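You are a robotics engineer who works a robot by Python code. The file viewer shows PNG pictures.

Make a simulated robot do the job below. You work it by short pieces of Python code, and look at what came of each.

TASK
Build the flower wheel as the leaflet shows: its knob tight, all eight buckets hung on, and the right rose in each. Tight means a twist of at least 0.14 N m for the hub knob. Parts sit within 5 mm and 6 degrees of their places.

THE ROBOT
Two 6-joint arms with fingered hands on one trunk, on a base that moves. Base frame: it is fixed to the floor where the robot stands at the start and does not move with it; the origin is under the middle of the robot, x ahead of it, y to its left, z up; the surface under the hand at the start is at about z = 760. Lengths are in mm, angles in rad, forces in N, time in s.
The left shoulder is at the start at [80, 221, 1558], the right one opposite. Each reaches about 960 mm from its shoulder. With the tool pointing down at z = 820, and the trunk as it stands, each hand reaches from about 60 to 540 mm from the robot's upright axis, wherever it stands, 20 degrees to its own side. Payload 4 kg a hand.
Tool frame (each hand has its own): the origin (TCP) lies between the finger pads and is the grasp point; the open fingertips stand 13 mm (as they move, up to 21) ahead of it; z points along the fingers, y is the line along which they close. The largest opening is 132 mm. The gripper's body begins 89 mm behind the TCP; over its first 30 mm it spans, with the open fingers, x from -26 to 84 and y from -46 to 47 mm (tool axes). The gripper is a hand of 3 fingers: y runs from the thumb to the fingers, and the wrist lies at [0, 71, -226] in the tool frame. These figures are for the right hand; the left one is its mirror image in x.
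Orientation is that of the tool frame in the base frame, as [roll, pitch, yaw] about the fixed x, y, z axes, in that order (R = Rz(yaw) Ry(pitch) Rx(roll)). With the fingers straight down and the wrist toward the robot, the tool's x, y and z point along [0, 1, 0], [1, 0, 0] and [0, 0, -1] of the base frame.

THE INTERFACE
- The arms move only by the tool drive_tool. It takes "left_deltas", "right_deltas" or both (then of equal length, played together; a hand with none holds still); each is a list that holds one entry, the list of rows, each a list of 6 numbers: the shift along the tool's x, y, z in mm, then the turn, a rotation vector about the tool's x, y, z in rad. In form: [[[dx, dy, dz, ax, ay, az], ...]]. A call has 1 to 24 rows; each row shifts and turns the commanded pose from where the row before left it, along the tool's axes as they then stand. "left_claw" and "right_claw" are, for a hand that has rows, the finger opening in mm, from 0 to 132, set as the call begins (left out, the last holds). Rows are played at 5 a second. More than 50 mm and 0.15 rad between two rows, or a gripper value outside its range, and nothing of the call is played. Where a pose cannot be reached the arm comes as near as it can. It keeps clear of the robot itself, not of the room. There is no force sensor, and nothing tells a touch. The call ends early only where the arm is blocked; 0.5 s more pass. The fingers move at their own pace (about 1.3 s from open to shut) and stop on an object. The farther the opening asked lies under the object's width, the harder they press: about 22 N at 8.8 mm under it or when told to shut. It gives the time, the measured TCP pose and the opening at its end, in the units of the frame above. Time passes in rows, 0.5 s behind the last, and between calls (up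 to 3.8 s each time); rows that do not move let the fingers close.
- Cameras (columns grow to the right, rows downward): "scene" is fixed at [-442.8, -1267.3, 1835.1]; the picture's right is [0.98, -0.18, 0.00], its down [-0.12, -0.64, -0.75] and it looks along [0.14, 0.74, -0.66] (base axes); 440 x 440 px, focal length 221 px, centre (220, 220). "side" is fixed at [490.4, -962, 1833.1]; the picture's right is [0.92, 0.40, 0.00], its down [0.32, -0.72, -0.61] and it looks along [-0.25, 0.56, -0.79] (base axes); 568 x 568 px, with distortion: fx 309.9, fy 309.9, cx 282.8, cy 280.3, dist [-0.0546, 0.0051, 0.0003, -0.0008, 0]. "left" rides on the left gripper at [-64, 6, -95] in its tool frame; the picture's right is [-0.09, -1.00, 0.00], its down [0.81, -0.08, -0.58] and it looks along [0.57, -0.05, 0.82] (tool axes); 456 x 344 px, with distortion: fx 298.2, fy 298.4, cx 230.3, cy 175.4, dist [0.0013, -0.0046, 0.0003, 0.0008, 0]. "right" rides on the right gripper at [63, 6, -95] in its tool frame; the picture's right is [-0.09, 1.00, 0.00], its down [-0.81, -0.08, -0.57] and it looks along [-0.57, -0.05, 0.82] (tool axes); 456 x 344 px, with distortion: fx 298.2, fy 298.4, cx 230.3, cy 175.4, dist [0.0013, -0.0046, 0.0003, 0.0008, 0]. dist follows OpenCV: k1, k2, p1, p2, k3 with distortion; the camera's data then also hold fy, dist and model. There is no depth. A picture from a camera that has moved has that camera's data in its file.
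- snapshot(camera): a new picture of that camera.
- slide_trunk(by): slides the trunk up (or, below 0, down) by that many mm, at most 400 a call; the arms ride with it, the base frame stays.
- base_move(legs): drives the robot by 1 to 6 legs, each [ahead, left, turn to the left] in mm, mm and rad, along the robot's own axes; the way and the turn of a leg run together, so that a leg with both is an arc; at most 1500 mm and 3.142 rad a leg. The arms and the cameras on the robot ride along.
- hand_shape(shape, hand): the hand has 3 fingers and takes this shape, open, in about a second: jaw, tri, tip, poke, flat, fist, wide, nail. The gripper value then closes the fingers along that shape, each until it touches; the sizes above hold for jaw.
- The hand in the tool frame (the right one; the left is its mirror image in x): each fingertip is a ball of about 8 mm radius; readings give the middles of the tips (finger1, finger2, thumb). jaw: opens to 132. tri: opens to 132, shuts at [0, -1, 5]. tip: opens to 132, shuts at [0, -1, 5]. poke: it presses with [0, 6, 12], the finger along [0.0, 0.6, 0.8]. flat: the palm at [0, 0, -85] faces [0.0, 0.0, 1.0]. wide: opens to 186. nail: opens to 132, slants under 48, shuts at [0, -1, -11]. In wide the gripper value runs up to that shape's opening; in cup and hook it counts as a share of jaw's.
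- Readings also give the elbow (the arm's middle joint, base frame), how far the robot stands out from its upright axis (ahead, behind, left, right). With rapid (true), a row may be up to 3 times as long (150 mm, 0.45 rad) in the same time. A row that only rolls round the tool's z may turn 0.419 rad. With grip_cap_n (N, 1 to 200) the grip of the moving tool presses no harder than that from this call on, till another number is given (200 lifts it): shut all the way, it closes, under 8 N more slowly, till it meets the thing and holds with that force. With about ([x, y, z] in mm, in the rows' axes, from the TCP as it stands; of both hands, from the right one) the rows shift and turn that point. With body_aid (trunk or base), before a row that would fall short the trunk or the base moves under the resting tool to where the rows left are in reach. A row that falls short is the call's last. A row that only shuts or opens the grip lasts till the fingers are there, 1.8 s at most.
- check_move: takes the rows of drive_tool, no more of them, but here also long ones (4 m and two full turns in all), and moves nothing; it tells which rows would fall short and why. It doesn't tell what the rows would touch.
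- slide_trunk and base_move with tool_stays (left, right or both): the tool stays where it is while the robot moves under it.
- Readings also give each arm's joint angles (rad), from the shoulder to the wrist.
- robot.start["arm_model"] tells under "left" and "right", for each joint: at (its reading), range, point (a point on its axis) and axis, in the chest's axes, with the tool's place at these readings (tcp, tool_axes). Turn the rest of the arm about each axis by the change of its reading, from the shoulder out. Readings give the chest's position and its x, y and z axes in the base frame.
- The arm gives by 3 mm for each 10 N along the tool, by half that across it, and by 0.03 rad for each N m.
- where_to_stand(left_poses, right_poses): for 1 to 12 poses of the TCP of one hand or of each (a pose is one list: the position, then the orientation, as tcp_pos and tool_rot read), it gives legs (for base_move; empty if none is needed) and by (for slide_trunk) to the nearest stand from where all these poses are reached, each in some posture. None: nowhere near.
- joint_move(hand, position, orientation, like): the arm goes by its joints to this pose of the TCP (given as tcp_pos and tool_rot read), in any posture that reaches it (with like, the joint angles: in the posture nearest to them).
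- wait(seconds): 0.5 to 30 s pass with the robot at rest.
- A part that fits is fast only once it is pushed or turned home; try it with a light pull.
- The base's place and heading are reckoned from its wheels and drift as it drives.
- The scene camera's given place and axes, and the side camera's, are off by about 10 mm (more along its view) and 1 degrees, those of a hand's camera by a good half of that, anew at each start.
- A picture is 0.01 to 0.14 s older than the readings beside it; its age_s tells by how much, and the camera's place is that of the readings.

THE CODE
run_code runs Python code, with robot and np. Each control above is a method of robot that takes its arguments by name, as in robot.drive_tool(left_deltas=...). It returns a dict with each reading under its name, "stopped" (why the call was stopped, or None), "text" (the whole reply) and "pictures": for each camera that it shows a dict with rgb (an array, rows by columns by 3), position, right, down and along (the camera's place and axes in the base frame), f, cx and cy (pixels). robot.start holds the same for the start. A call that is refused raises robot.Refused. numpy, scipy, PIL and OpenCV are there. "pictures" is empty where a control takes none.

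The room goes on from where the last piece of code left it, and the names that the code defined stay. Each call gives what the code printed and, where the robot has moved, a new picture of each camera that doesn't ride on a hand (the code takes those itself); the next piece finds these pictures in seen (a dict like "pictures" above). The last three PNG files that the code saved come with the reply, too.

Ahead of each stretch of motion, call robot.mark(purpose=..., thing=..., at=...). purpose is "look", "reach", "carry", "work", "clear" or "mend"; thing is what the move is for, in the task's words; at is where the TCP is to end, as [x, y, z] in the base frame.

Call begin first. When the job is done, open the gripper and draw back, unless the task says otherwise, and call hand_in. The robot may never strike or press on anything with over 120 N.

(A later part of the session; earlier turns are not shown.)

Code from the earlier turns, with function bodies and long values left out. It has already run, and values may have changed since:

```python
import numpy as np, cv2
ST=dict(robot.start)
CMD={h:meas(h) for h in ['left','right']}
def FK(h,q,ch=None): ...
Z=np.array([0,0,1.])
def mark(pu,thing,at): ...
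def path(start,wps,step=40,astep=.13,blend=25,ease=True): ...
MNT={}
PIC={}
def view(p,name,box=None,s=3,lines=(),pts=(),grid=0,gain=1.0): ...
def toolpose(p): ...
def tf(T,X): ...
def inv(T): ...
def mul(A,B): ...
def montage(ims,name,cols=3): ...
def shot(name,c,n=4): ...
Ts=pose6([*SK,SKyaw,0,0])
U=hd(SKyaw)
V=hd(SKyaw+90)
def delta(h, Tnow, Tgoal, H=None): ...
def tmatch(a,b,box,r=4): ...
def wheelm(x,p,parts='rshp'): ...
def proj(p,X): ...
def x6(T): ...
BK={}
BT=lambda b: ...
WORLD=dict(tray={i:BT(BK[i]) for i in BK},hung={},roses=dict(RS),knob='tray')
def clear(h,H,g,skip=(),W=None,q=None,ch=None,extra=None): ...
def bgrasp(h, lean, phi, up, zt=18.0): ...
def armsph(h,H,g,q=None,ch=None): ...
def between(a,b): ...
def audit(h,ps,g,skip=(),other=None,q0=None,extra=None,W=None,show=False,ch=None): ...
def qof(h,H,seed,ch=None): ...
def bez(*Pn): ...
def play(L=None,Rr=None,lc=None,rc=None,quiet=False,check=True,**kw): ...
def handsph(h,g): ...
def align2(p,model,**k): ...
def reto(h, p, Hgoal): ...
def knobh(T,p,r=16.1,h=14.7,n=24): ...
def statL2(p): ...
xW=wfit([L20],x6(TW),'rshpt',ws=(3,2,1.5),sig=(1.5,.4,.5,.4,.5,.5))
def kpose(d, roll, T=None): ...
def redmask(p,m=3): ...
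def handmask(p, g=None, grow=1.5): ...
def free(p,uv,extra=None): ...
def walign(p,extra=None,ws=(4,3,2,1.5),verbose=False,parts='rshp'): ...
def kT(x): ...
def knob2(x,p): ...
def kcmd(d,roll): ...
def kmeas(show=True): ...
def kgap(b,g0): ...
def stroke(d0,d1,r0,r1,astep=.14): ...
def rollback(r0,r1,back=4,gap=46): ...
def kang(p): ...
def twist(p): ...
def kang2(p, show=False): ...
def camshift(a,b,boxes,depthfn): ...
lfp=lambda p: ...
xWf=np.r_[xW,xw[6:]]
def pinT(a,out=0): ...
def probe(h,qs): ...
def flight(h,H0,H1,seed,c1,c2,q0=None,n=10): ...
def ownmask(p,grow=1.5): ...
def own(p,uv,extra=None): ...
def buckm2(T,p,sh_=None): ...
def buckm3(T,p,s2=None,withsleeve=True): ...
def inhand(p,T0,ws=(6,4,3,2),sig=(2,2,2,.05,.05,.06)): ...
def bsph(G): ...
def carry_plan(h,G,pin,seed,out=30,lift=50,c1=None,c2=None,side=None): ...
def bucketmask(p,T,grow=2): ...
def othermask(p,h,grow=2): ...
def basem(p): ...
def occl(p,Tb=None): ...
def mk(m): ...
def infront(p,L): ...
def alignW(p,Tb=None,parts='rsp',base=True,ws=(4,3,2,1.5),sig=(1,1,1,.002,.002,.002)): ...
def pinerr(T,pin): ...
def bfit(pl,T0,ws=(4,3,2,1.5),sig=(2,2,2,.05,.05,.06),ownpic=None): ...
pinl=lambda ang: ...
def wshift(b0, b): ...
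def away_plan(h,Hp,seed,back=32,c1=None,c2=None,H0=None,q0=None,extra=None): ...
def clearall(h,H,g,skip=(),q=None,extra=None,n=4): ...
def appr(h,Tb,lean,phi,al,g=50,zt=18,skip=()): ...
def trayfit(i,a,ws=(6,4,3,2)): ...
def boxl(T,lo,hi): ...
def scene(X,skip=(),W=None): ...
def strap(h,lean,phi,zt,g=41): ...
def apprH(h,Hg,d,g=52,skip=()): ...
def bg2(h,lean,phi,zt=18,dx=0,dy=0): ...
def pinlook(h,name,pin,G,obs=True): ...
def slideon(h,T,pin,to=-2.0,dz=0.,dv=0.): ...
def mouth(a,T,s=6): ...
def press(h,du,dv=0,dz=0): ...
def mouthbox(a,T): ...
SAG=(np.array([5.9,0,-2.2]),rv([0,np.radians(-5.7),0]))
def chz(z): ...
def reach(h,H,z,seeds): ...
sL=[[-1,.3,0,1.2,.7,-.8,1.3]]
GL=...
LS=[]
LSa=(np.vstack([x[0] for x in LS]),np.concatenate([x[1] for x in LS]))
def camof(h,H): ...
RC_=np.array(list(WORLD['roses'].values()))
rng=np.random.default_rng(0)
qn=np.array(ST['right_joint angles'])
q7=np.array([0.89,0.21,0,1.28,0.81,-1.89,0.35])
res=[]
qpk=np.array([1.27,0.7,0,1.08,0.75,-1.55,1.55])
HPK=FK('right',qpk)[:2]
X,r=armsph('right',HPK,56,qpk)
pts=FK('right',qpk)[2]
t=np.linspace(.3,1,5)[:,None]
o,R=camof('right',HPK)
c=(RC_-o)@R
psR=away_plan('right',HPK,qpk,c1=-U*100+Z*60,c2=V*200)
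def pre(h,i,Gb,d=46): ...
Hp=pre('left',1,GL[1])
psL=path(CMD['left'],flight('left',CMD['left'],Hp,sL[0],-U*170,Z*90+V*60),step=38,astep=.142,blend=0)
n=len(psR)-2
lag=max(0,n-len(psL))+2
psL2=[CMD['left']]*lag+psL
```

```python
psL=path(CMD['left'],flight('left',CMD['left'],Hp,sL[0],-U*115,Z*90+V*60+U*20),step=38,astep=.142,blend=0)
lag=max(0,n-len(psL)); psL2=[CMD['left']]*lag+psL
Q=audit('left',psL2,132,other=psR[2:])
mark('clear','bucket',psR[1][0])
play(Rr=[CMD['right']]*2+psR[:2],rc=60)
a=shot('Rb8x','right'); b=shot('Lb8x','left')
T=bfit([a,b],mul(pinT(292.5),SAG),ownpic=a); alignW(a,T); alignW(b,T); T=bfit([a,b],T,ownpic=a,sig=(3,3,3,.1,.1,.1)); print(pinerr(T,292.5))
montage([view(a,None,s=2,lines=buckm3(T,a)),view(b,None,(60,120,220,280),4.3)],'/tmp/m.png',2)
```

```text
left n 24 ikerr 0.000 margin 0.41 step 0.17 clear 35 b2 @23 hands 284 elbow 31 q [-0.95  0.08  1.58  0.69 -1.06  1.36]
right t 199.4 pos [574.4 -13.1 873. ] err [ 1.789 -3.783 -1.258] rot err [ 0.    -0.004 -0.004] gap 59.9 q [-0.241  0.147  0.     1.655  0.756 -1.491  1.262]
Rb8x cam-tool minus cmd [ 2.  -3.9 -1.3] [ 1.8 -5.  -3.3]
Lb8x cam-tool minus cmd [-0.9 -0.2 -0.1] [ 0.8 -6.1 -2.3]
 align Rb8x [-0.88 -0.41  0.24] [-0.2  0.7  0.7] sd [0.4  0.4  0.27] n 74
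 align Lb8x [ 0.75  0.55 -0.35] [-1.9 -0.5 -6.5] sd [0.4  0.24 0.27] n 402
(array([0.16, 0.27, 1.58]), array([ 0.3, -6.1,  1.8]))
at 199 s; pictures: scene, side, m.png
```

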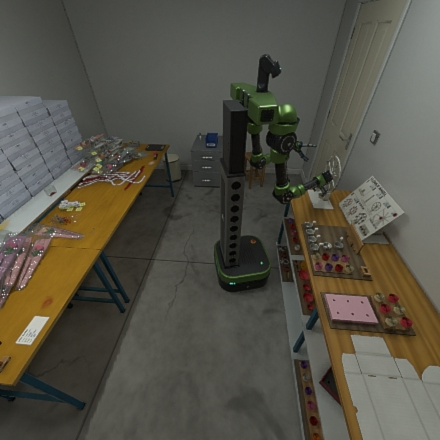

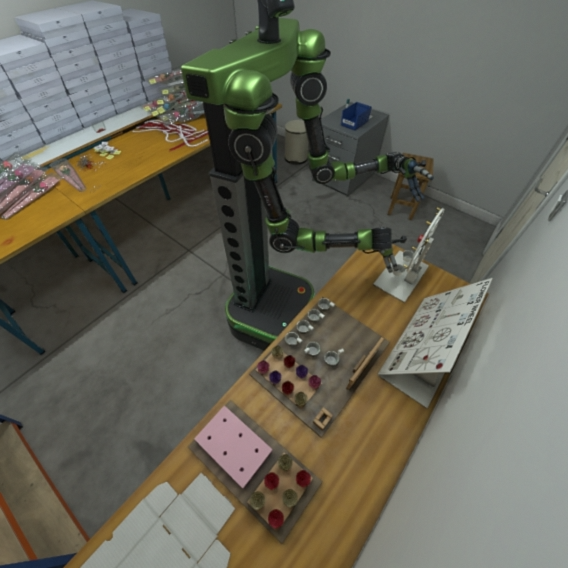

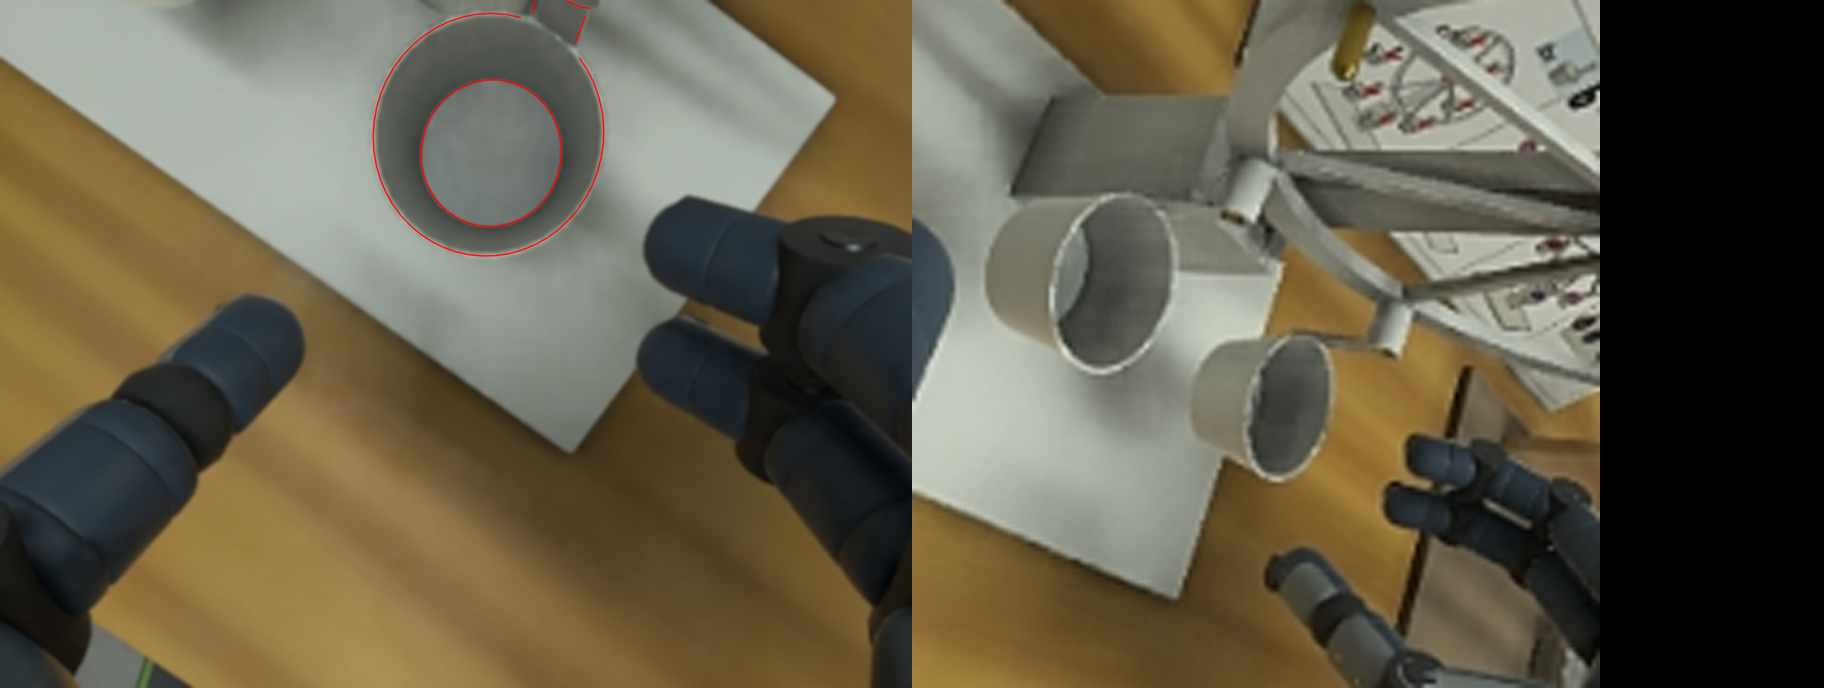

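```python
WORLD['hung'][292.5]=T
mark('reach','bucket',Hp[0])
play(L=psL2+[Hp],Rr=psR[2:]+[HPK],lc=54)
a=shot('Lb1','left'); Tb=trayfit(1,a)
r_=shot('Rpk','right')
print(clearall('left',mul(Tb,GL[1]),54,n=4))
montage([view(a,None,s=2,lines=buckm2(Tb,a)+buckm2(BT(BK[2]),a)),view(r_,None,s=2)],'/tmp/m.png',2)
```

```text
left t 206.2 pos [ 362.6 -253.4  835.3] err [ 1.898 -0.884  1.253] rot err [-0.004 -0.009 -0.   ] gap 54.7 q [-0.948  0.066  0.     1.595  0.693 -1.061  1.347]
right t 206.2 pos [ 351.9 -828.5  957.4] err [-3.926  1.271  0.973] rot err [ 0.003 -0.005  0.003] gap 60.0 q [ 1.278  0.679  0.     1.129  0.757 -1.573  1.562]
Lb1 cam-tool minus cmd [ 1.3 -1.6  2.9] [ -4.  -10.4   0.9]
fit [ 376.011 -266.738  -17.241  769.93 ] 
 sd [0.068 0.071 0.177 0.23 ] [('Lb1', 72, 0.19)]
Rpk cam-tool minus cmd [-2.8 -0.7  0.9] [ 1.8 -5.1  2.8]
[('b1', 0.7, [-12.0, 35.0, 4.0]), ('table', 5.5, [12.0, 35.0, 4.0]), ('b2', 8.2, [-0.0, -35.0, 4.0]), ('b3', 66.8, [-0.0, -45.0, -17.0])]
at 206 s; pictures: scene, side, m.png
```

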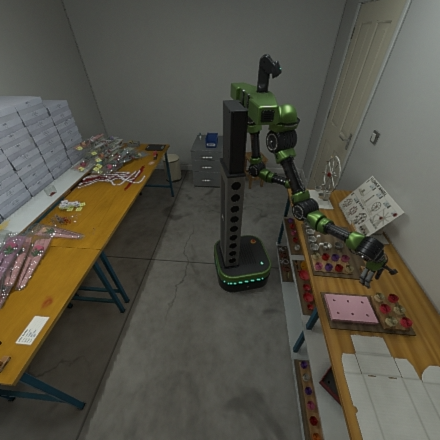

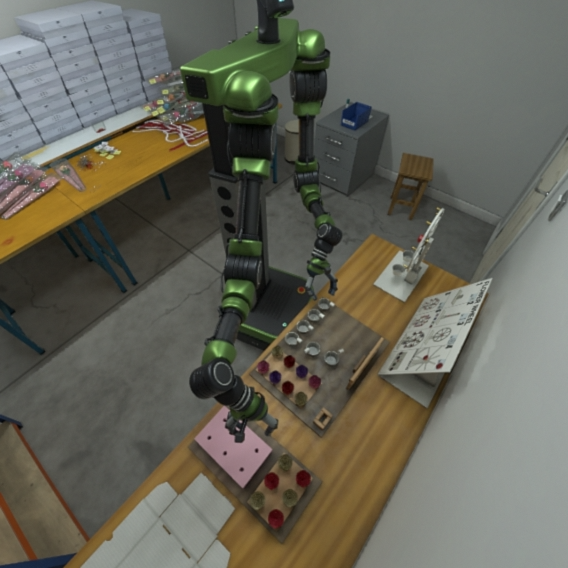

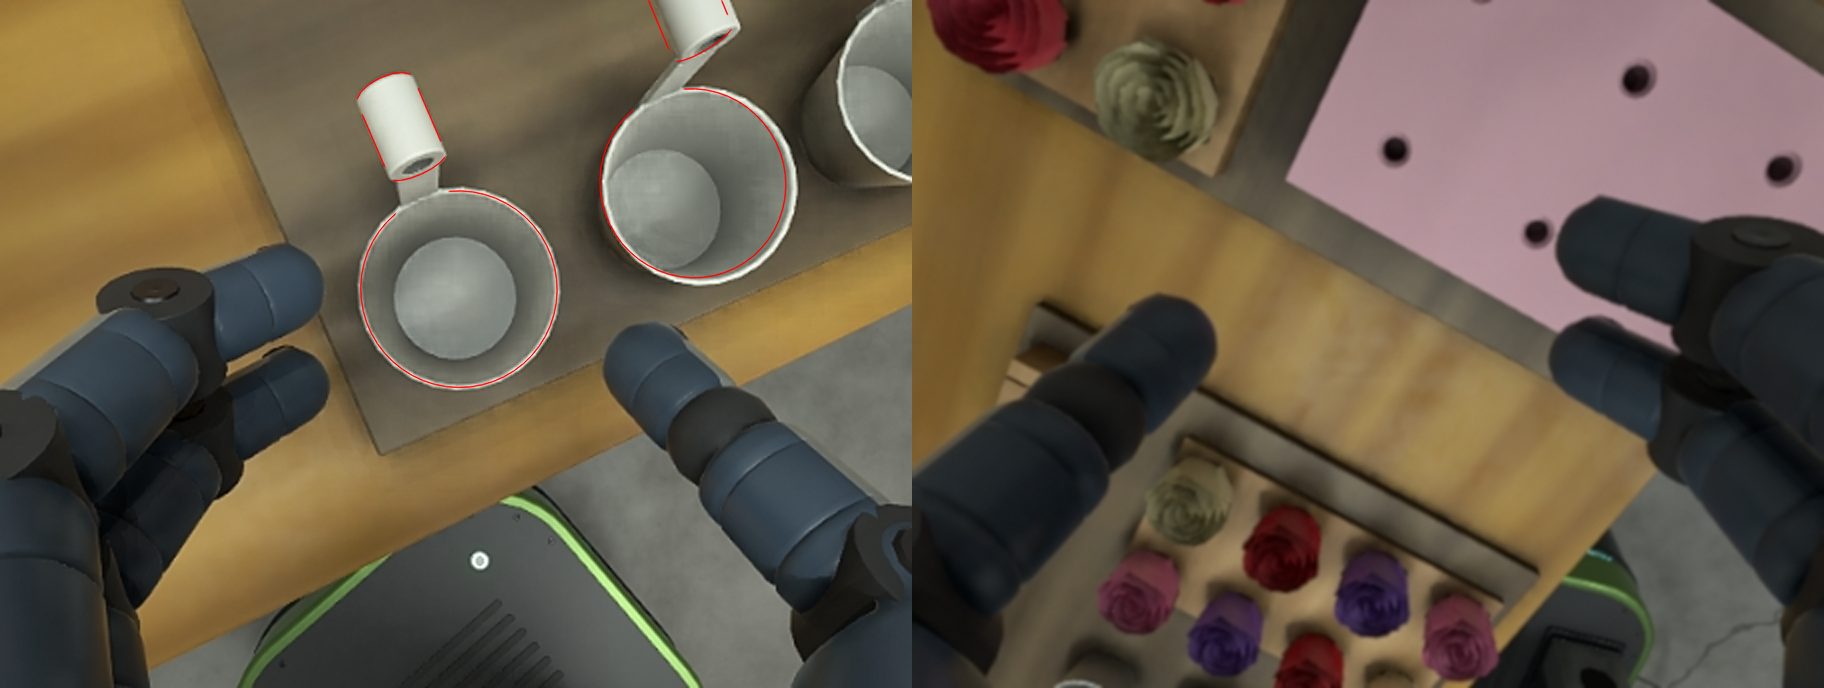

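```python
def pl(h,ps,c=None,**kw): return play(L=ps,lc=c,**kw) if h=='left' else play(Rr=ps,rc=c,**kw)
def grab(h,i,a,Tb,Gb,g=57,name=None):
    Hg=mul(Tb,Gb); H1=reto(h,a,Hg); d=CMD[h][0]-H1[0]
    mark('reach','bucket',Hg[0])
    Hm=(H1[0]+(Z*.6-H1[1][:,2]*.45)*22,H1[1])
    pl(h,path(CMD[h],[Hm,H1],step=13,blend=6),g,quiet=True)
    pl(h,[CMD[h]]*5,28,grip_cap_n=18)
    a=shot(h[0].upper()+'b%dg'%i,h); T=inhand(a,(Tb[0]+Z*1.5,Tb[1])); G=mul(inv(toolpose(a)),T); print(x6(T),x6(Tb)); print(x6(G),x6(inv(Gb)))
    view(a,'/tmp/a.png',s=2,lines=buckm3(T,a)); WORLD['tray'].pop(i)
    return a,T,G
a,T,G=grab('left',1,a,Tb,GL[1])
ps,Hs=carry_plan('left',G,337.5,[-0.33,0.27,0,1.54,0.86,-1.54,1.08],out=26,lift=50,c1=Z*50,c2=-U*50-V*20)
Q=audit('left',ps,41,extra=bsph(G),show=True)
```

```text
left t 209.6 pos [ 372.7 -265.5  788.4] err [ 0.767 -1.161  0.137] rot err [-0.002 -0.007  0.002] gap 41.4 q [-0.946  0.124  0.     1.395  0.752 -0.956  1.251]
Lb1g cam-tool minus cmd [-0.3 -2.7  1. ] [-1.5 -4.7  2.2]
fit [-1.757 -1.098 -1.928 -0.007  0.005 -0.023] 
 sd [0.043 0.067 0.123 0.004 0.002 0.006] [('Lb1g', 113, 0.24)]
[ 374.122 -267.947  769.502  -18.54    -0.423    0.258] [ 376.011 -266.738  769.93   -17.241    0.       0.   ]
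[   9.267    1.098   17.665  149.679 -158.108   -6.323] [  10.038    1.4     18.835  148.118 -157.04    -6.695]
0 [ 372. -264.  808.] [-0.94  0.13  1.44  0.73 -1.01  1.29] 13 b2 492 74
1 [ 373. -263.  841.] [-0.93  0.12  1.55  0.71 -1.09  1.34] 38 b2 486 75
2 [ 384. -244.  864.] [-0.88  0.09  1.64  0.73 -1.17  1.31] 68 b2 503 79
3 [ 399. -217.  876.] [-0.81  0.06  1.71  0.75 -1.24  1.28] 89 table 530 82
4 [ 416. -190.  885.] [-0.74  0.04  1.76  0.77 -1.29  1.25] 97 table 558 85
5 [ 434. -163.  892.] [-0.66  0.02  1.79  0.78 -1.33  1.23] 104 table 582 88
6 [ 453. -136.  898.] [-0.59  0.02  1.82  0.79 -1.38  1.2 ] 110 table 607 91
7 [ 473. -109.  901.] [-0.51  0.02  1.82  0.81 -1.43  1.18] 105 wheel 633 95
8 [494. -84. 905.] [-0.44  0.04  1.81  0.83 -1.48  1.15] 77 wheel 658 101
9 [519. -63. 908.] [-0.36  0.09  1.77  0.84 -1.54  1.12] 50 wheel 683 113
10 [550. -58. 907.] [-0.32  0.18  1.66  0.86 -1.59  1.08] 20 wheel 695 134
11 [563. -61. 905.] [-0.32  0.21  1.61  0.86 -1.58  1.07] 7 wheel 694 142
left n 12 ikerr 0.000 margin 0.42 step 0.11 clear 7 wheel @11 hands 486 elbow 74 q [-0.32  0.21  1.61  0.86 -1.58  1.07]
at 210 s; pictures: scene, side, a.png
```

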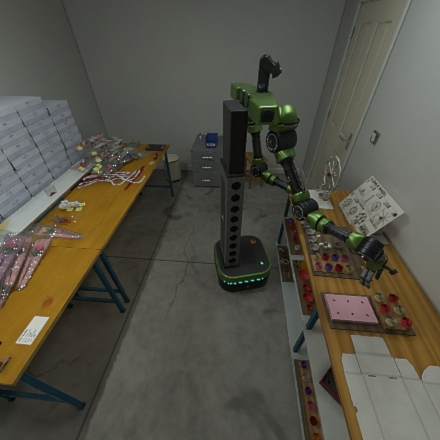

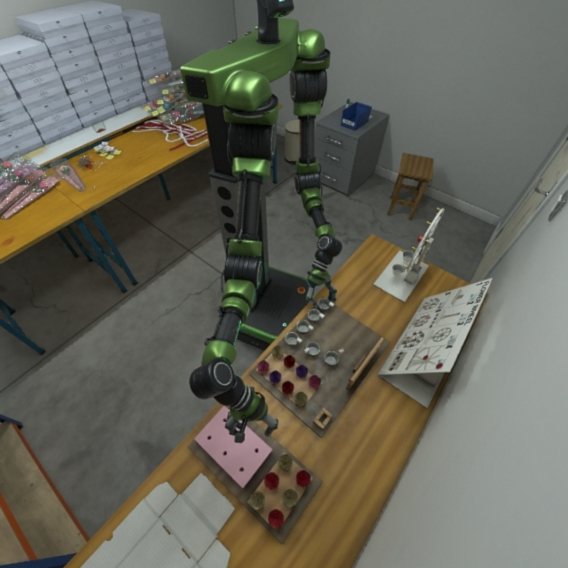

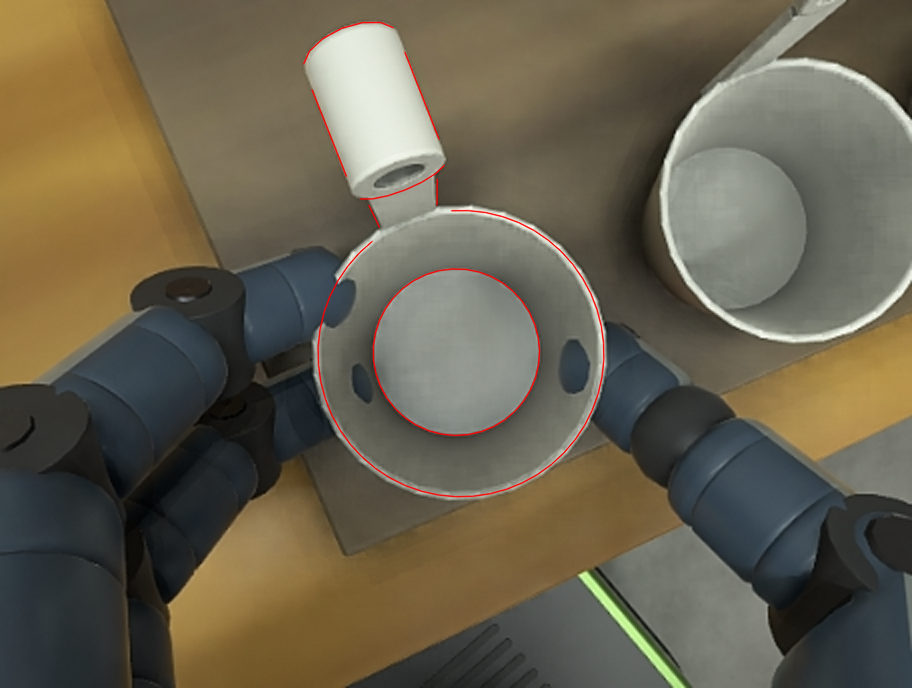

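```python
mark('carry','bucket',Hs[0])
pl('left',ps+[Hs])
a,b,T1,T2=pinlook('left','b1p',337.5,G,obs=False)
view(a,'/tmp/a.png',s=2.5,lines=buckm3(T2,a)+[(l,(0,255,0)) for l in pinl(337.5)+infront(a,wheelm(xWf,a,'rsp')+basem(a))])
```

```text
left t 212.7 pos [562.3 -59.1 909. ] err [-0.456  2.341  4.453] rot err [-0.005 -0.003  0.002] gap 41.5 q [-0.318  0.202  0.     1.641  0.866 -1.59   1.077]
Lb1p cam-tool minus cmd [-0.7  0.5  5.2] [-4.1 -1.8  3.2]
fit [ 0.182  0.077  0.091 -0.013 -0.007 -0.015] 
 sd [0.042 0.055 0.113 0.003 0.002 0.005] [('Lb1p', 115, 0.16)]
 align Lb1p [-1.37 -1.54 -1.14] [-1.7 -0.4 -0.2] sd [0.48 0.53 0.7 ] n 35
own (array([-27.84,  -1.48,   4.53]), array([-1.1, -0.6, -0.7])) both (array([-27.84,  -1.48,   4.53]), array([-1.1, -0.6, -0.7]))
at 213 s; pictures: scene, side, m.png, a.png
```

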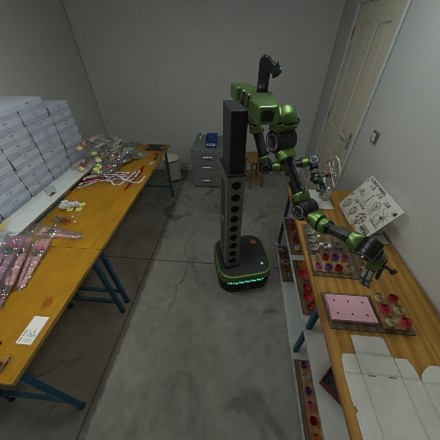

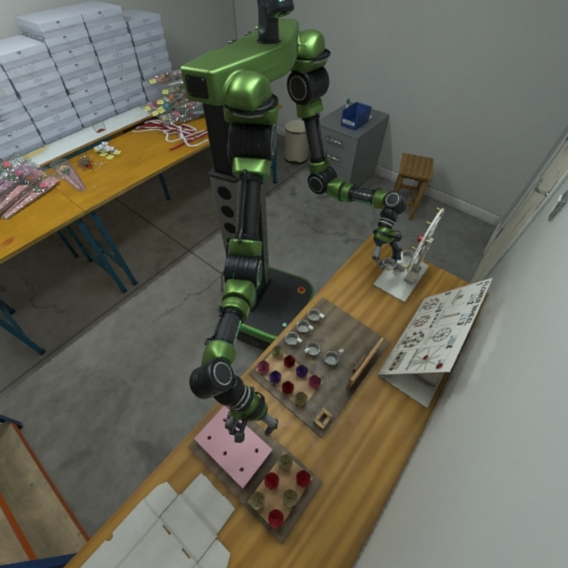

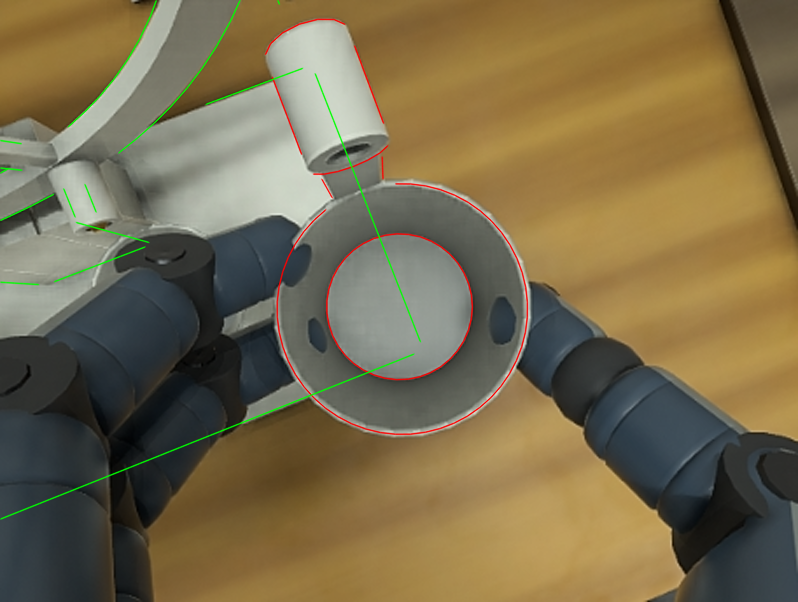

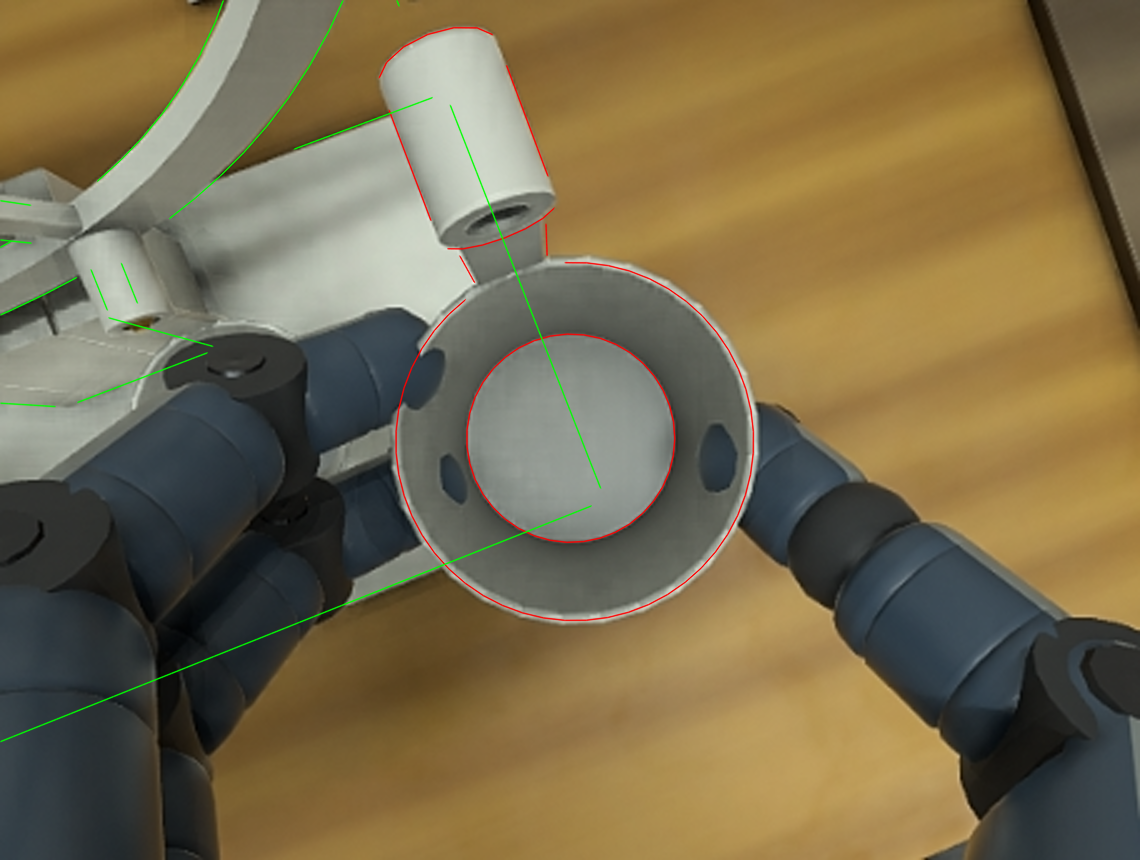

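```python
def lineup(h,T,pin,out=21.5):
    Hc=delta(h,T,pinT(pin,out)); mark('carry','bucket',Hc[0]); pl(h,path(CMD[h],[Hc],step=6,ease=False)+[Hc])
G=mul(inv(toolpose(a)),T2)
lineup('left',T2,337.5)
a,b,T1,T2=pinlook('left','b1q',337.5,G,obs=False)
view(a,'/tmp/m.png',(60,0,300,140),s=5,lines=buckm3(T2,a)+[(l,(0,255,0)) for l in pinl(337.5)+infront(a,wheelm(xWf,a,'rsp')+basem(a))])
```

```text
left t 214.5 pos [568.7 -60.4 903. ] err [-0.175  0.991  2.564] rot err [-0.003  0.001 -0.   ] gap 40.8 q [-0.325  0.218  0.     1.614  0.843 -1.583  1.086]
Lb1q cam-tool minus cmd [-2.   0.2  3.8] [-2.6 -0.  -0.1]
fit [-0.24  -0.465 -0.217  0.004 -0.016  0.009] 
 sd [0.044 0.058 0.123 0.003 0.002 0.005] [('Lb1q', 113, 0.17)]
 align Lb1q [-0.87 -1.18 -0.46] [-1.3 -0.1 -0.1] sd [0.44 0.49 0.67] n 36
own (array([-23.04,  -0.45,  -0.47]), array([ 0.3, -0.8,  0.3])) both (array([-23.04,  -0.45,  -0.47]), array([ 0.3, -0.8,  0.3]))
at 214 s; pictures: scene, side, m.png
```

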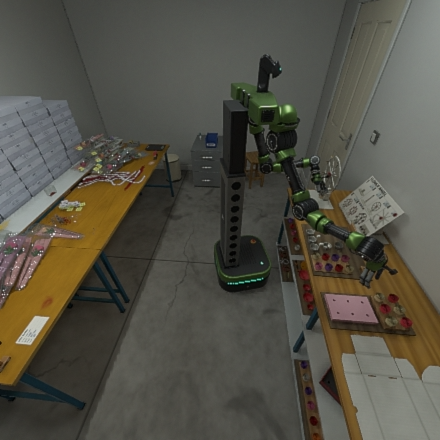

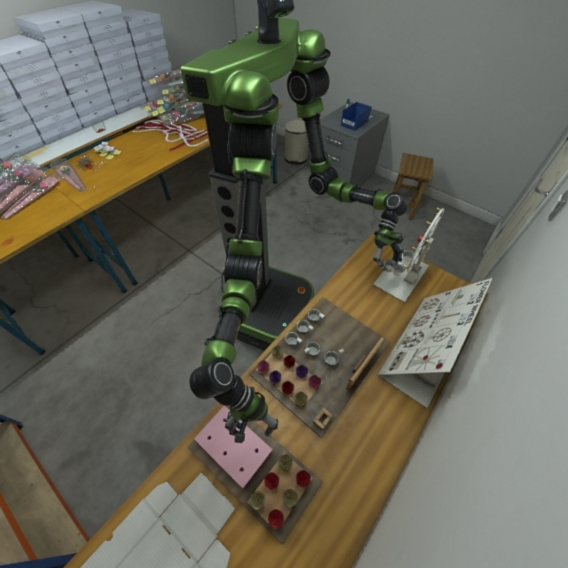

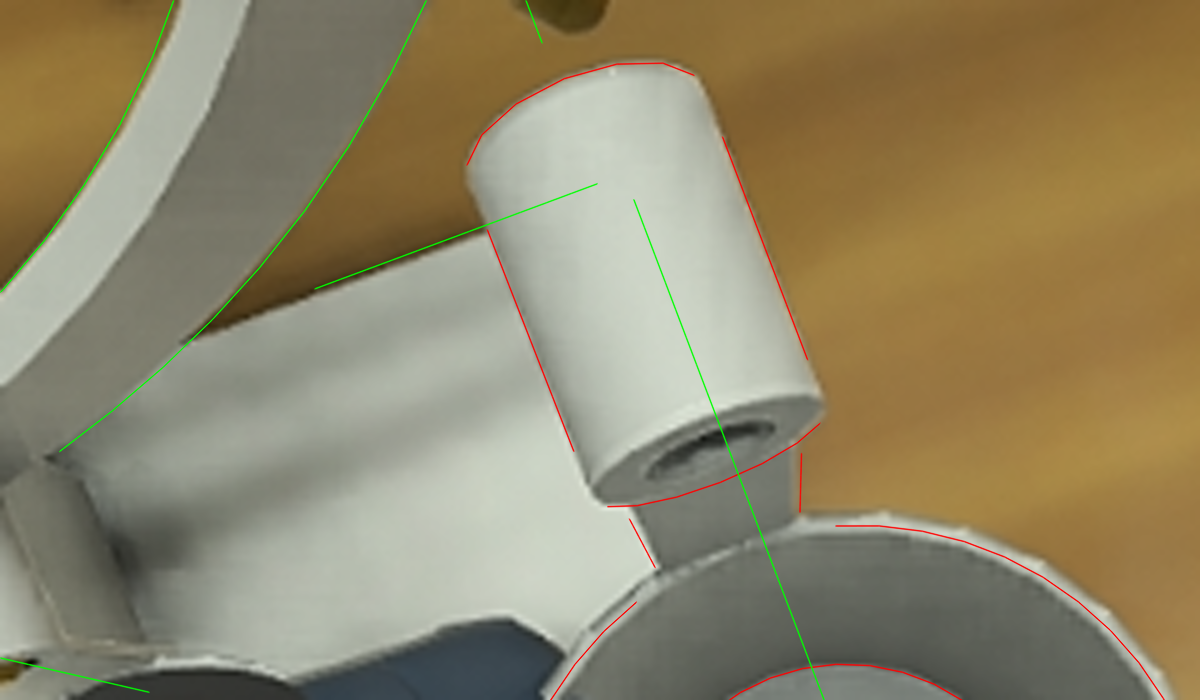

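```python
G=mul(inv(toolpose(a)),T2); a0=a
slideon('left',T2,337.5,-2.5,dv=-1.7)
a,b,T1,T2=pinlook('left','b1r',337.5,G,obs=False)
print('in hand',tmatch(a0,a,mouthbox(a0,mul(toolpose(a0),G)),r=12))
view(a,'/tmp/m.png',(60,0,300,140),s=5)
```

```text
left t 216.5 pos [592.4 -68.7 900.5] err [-0.235  0.56  -0.915] rot err [ 0.001 -0.005  0.003] gap 40.3 q [-0.323  0.291  0.     1.508  0.845 -1.569  1.068]
Lb1r cam-tool minus cmd [-0.6  0.8 -0.3] [ 0.5 -7.   6. ]
fit [-0.134 -0.225  0.05  -0.014 -0.069  0.001] 
 sd [0.043 0.061 0.138 0.003 0.002 0.005] [('Lb1r', 114, 0.24)]
 align Lb1r [-0.15  0.69 -1.28] [ 0.1 -1.1 -0.6] sd [0.37 0.27 0.41] n 32
own (array([ 1.01,  1.73, -1.79]), array([-0.4, -4.4,  0.4])) both (array([ 1.01,  1.73, -1.79]), array([-0.4, -4.4,  0.4]))
in hand [ 2.855 10.788  0.854]
at 217 s; pictures: scene, side, m.png
```

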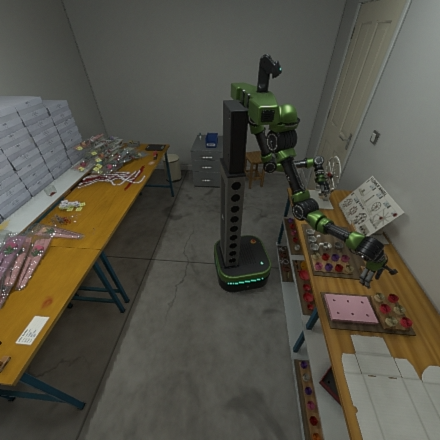

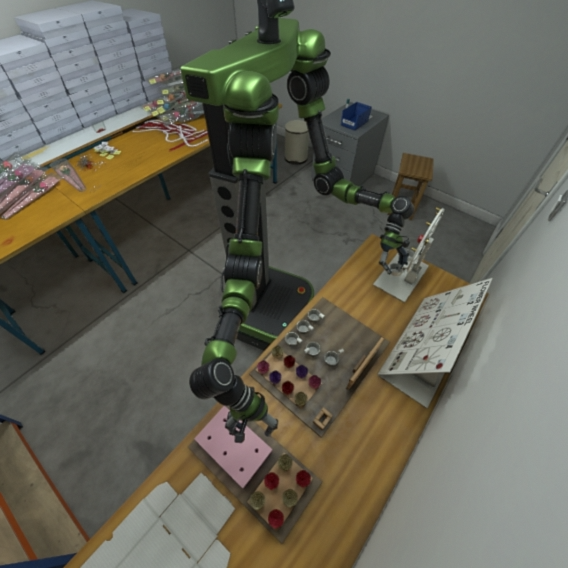

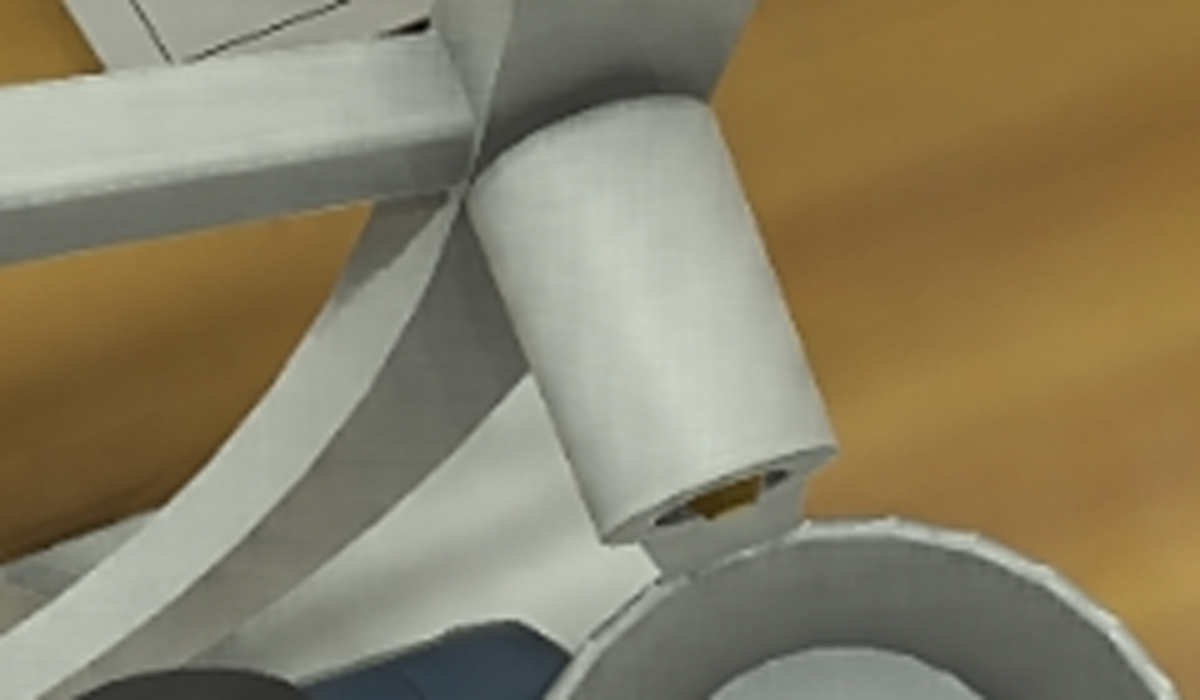

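```python
a1=a
press('left',1.3,0,1.8)
a=shot('Lb1s','left')
print('in hand',tmatch(a1,a,mouthbox(a1,T2),r=12))
montage([view(x,None,(100,0,260,130),s=5) for x in (a1,a)],'/tmp/m.png',2)
s=shot('S11','side'); s0=PIC['S10']
uv=proj(s,tf(Ts,(0,0,-60))); print(uv, tmatch(s0,s,[385,280,420,305]))
```

```text
left t 217.2 pos [594.1 -69.6 902.7] err [ 0.213  0.009 -0.515] rot err [ 0.001 -0.005  0.006] gap 40.3 q [-0.325  0.295  0.     1.51   0.843 -1.571  1.073]
Lb1s cam-tool minus cmd [-2.  -0.7 -0.2] [ 0.1 -5.4  6. ]
in hand [-0.258 -0.357  0.962]
[410.536 277.356] [0.305 0.189 0.898]
at 217 s; pictures: scene, side, m.png
```

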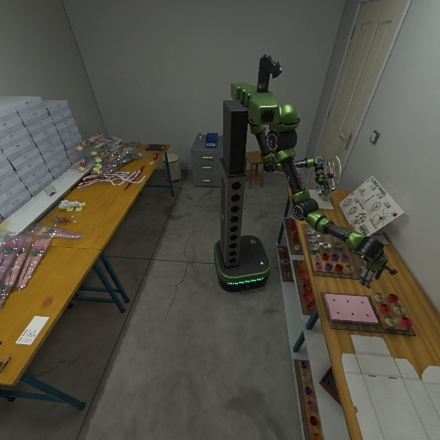

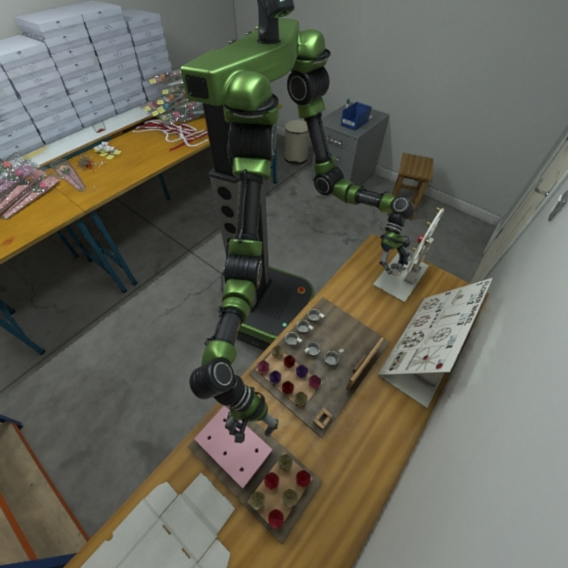

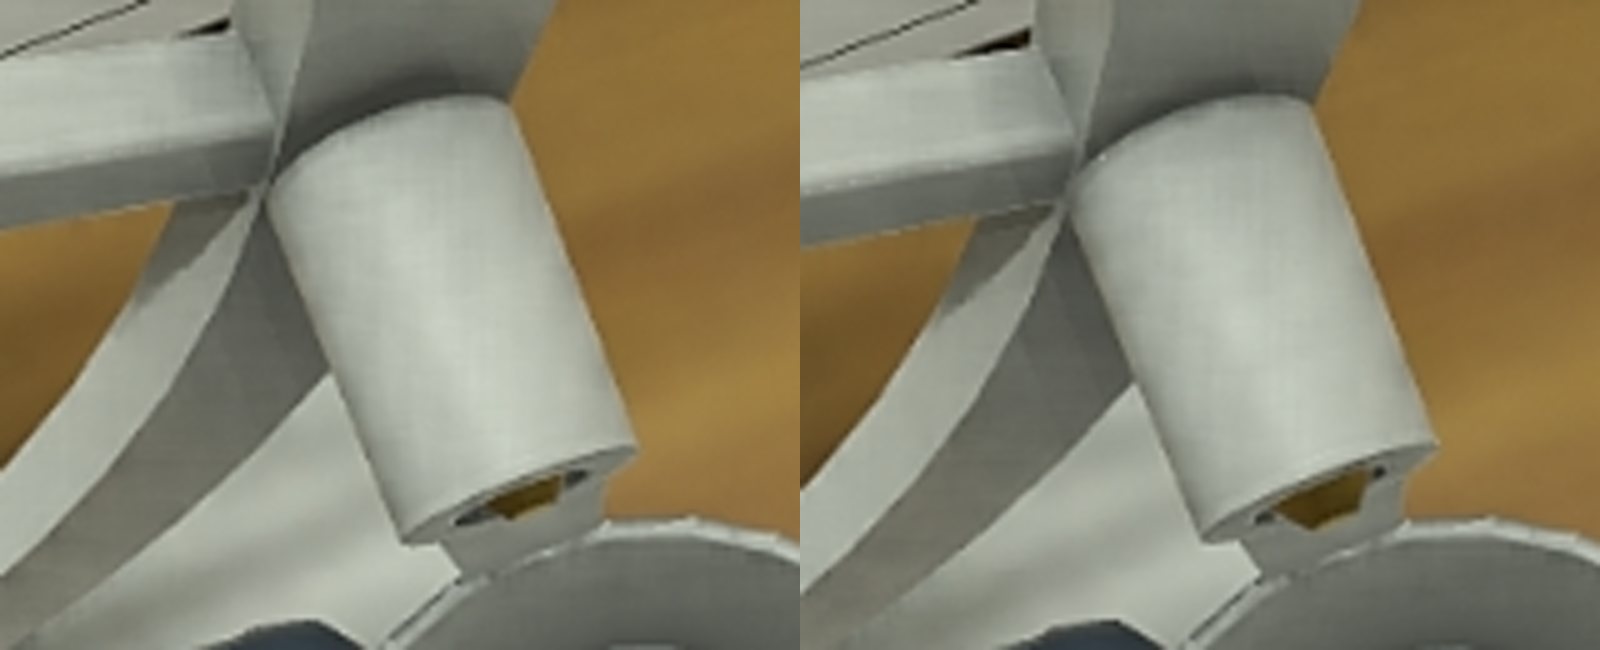

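```python
def letgo(h,pin,ps,name,g=60,k=2):
    mark('clear','bucket',ps[k-1][0])
    pl(h,[CMD[h]]*2+ps[:k],g)
    a=shot(name,h); T=bfit([a],mul(pinT(pin),SAG),ownpic=a,ws=(6,4,3,2),sig=(3,3,3,.1,.1,.1)); print('hung',pinerr(T,pin))
    WORLD['hung'][pin]=T
    return a,T
WORLD['hung'][337.5]=mul(pinT(337.5),SAG)
Hp=pre('left',2,GL[2])
ps=away_plan('left',Hp,sL[0],c1=-U*70+Z*10,c2=Z*70+V*40)
Q=audit('left',ps,60,show=False)
ah,T=letgo('left',337.5,ps,'Lb1x')
ok=np.abs(pinerr(T,337.5)[0]).max()<5
if ok:
    mark('reach','bucket',Hp[0]); pl('left',ps[2:]+[Hp],56)
    a=shot('Lb2','left'); Tb=trayfit(2,a); print(clearall('left',mul(Tb,GL[2]),57,n=4))
    montage([view(ah,None,s=2,lines=buckm3(T,ah)+[(l,(0,255,0)) for l in infront(ah,basem(ah))]),view(a,None,s=2,lines=buckm2(Tb,a)+buckm2(BT(BK[3]),a))],'/tmp/m.png',2)
else: view(ah,'/tmp/m.png',s=2,lines=buckm3(T,ah))
```

```text
left n 13 ikerr 0.000 margin 0.39 step 0.17 clear 6 h337.5 @0 hands 438 elbow 60 q [-1.1   0.16  1.45  0.58 -0.85  1.5 ]
left t 219.5 pos [553.4 -56.3 931.3] err [-0.55  -0.086 -0.163] rot err [-0.002 -0.006 -0.001] gap 59.6 q [-0.333  0.168  0.     1.756  0.834 -1.59   1.162]
Lb1x cam-tool minus cmd [-1.2 -1.5  0.7] [-3.6 -4.9 -2.5]
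hung (array([-1.23,  0.59,  1.14]), array([ 0.6, -6.6, -0.1]))
left t 222.2 pos [ 340.2 -319.1  835. ] err [ 1.836 -1.557  2.168] rot err [-0.005 -0.002  0.002] gap 55.6 q [-1.101  0.159  0.     1.457  0.579 -0.852  1.501]
Lb2 cam-tool minus cmd [ 1.  -2.6 -0. ] [-2.5 -3.7  3.7]
fit [ 355.507 -331.617  -17.315  767.27 ] 
 sd [0.071 0.072 0.173 0.211] [('Lb2', 69, 0.16)]
[('b2', 2.4, [-12.0, 36.0, 4.0]), ('table', 2.4, [12.0, 36.0, 4.0]), ('b3', 5.0, [-0.0, -43.0, -10.0]), ('b4', 63.5, [-0.0, -46.0, -17.0])]
at 222 s; pictures: scene, side, m.png
```

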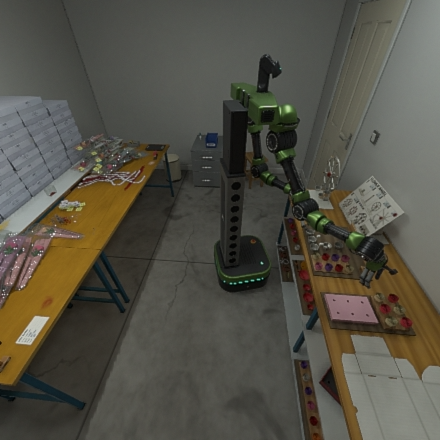

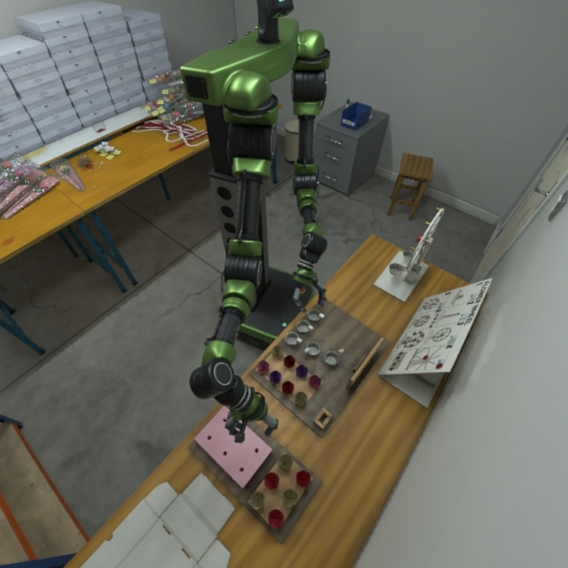

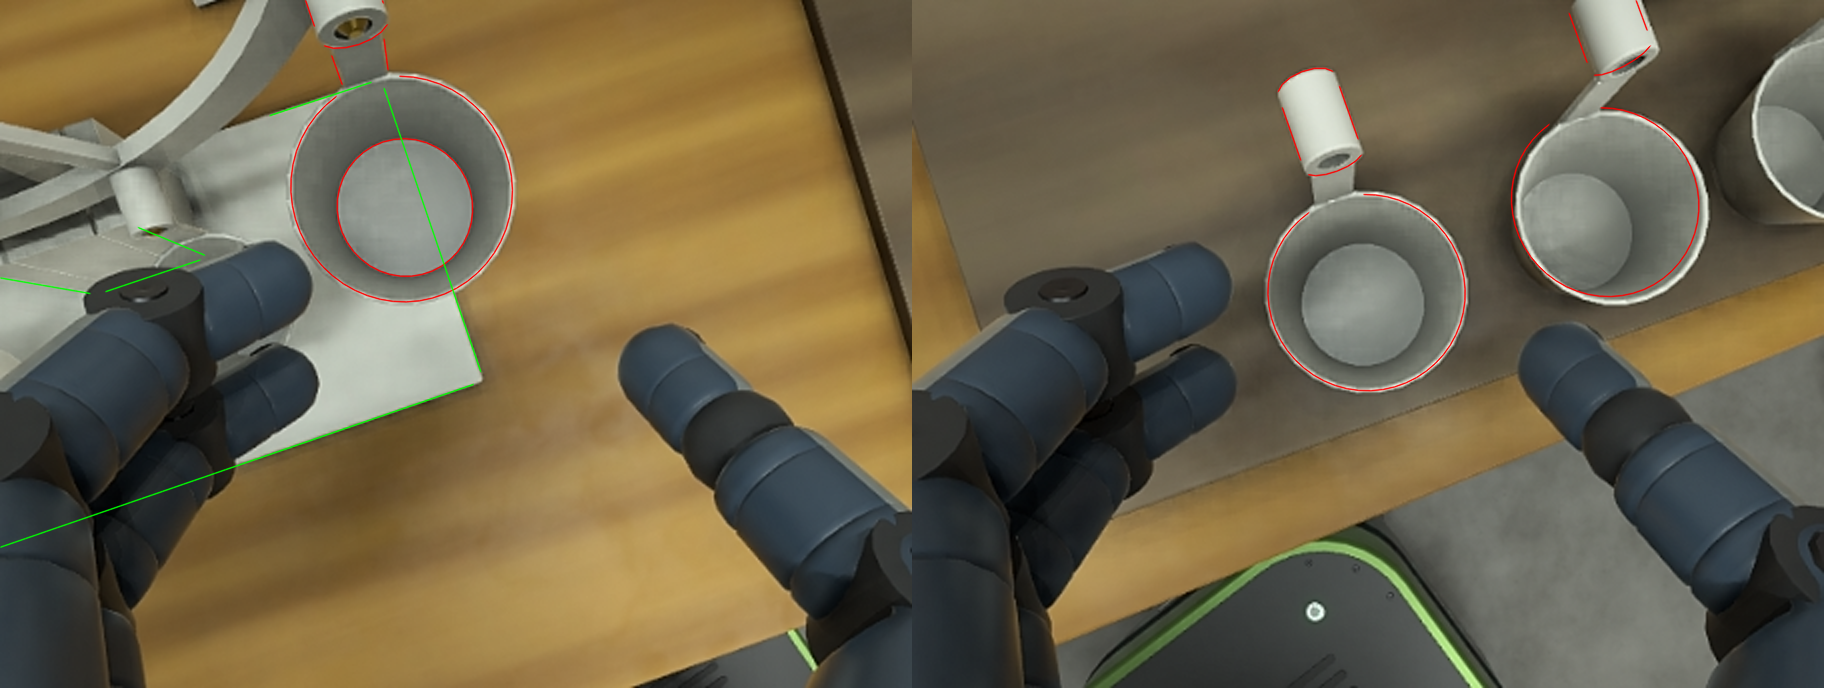

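```python
print('xWf',xWf,'xW',xW)
for nm,i in (('Lb1',1),('Lb2',2),('Rb8',8),('Rb8b',8),('Rb5',5)):
    p=PIC[nm]
    try:
        T0=trayfit(i,p) ; T_=bfit([p],T0,ownpic=p,sig=(3,3,3,.1,.1,.1)); print(nm,x6(T_).round(2))
    except Exception as e: print(nm,e)
import os; print([f for f in os.listdir('/tmp') if f.endswith('.png')])
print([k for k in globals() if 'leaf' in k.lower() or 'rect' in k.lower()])
```

```text
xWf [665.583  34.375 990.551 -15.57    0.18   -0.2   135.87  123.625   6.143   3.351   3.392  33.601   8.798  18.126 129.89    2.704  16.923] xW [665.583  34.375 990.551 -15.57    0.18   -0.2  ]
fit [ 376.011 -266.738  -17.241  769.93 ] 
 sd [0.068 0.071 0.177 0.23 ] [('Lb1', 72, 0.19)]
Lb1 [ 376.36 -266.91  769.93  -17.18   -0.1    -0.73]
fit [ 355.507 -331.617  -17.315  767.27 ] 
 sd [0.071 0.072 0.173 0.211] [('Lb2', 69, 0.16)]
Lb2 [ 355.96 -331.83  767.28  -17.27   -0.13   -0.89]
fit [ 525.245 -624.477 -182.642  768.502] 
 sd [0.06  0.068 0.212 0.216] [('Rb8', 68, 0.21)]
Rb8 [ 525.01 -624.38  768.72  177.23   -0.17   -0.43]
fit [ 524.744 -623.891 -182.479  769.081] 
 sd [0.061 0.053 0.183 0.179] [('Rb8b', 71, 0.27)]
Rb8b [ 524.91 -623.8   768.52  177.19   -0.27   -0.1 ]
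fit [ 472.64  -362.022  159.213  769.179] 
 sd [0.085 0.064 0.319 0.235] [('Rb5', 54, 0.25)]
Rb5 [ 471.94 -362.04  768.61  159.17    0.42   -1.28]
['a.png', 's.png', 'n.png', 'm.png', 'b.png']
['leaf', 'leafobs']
at 222 s; pictures: none, as the robot has not moved
```

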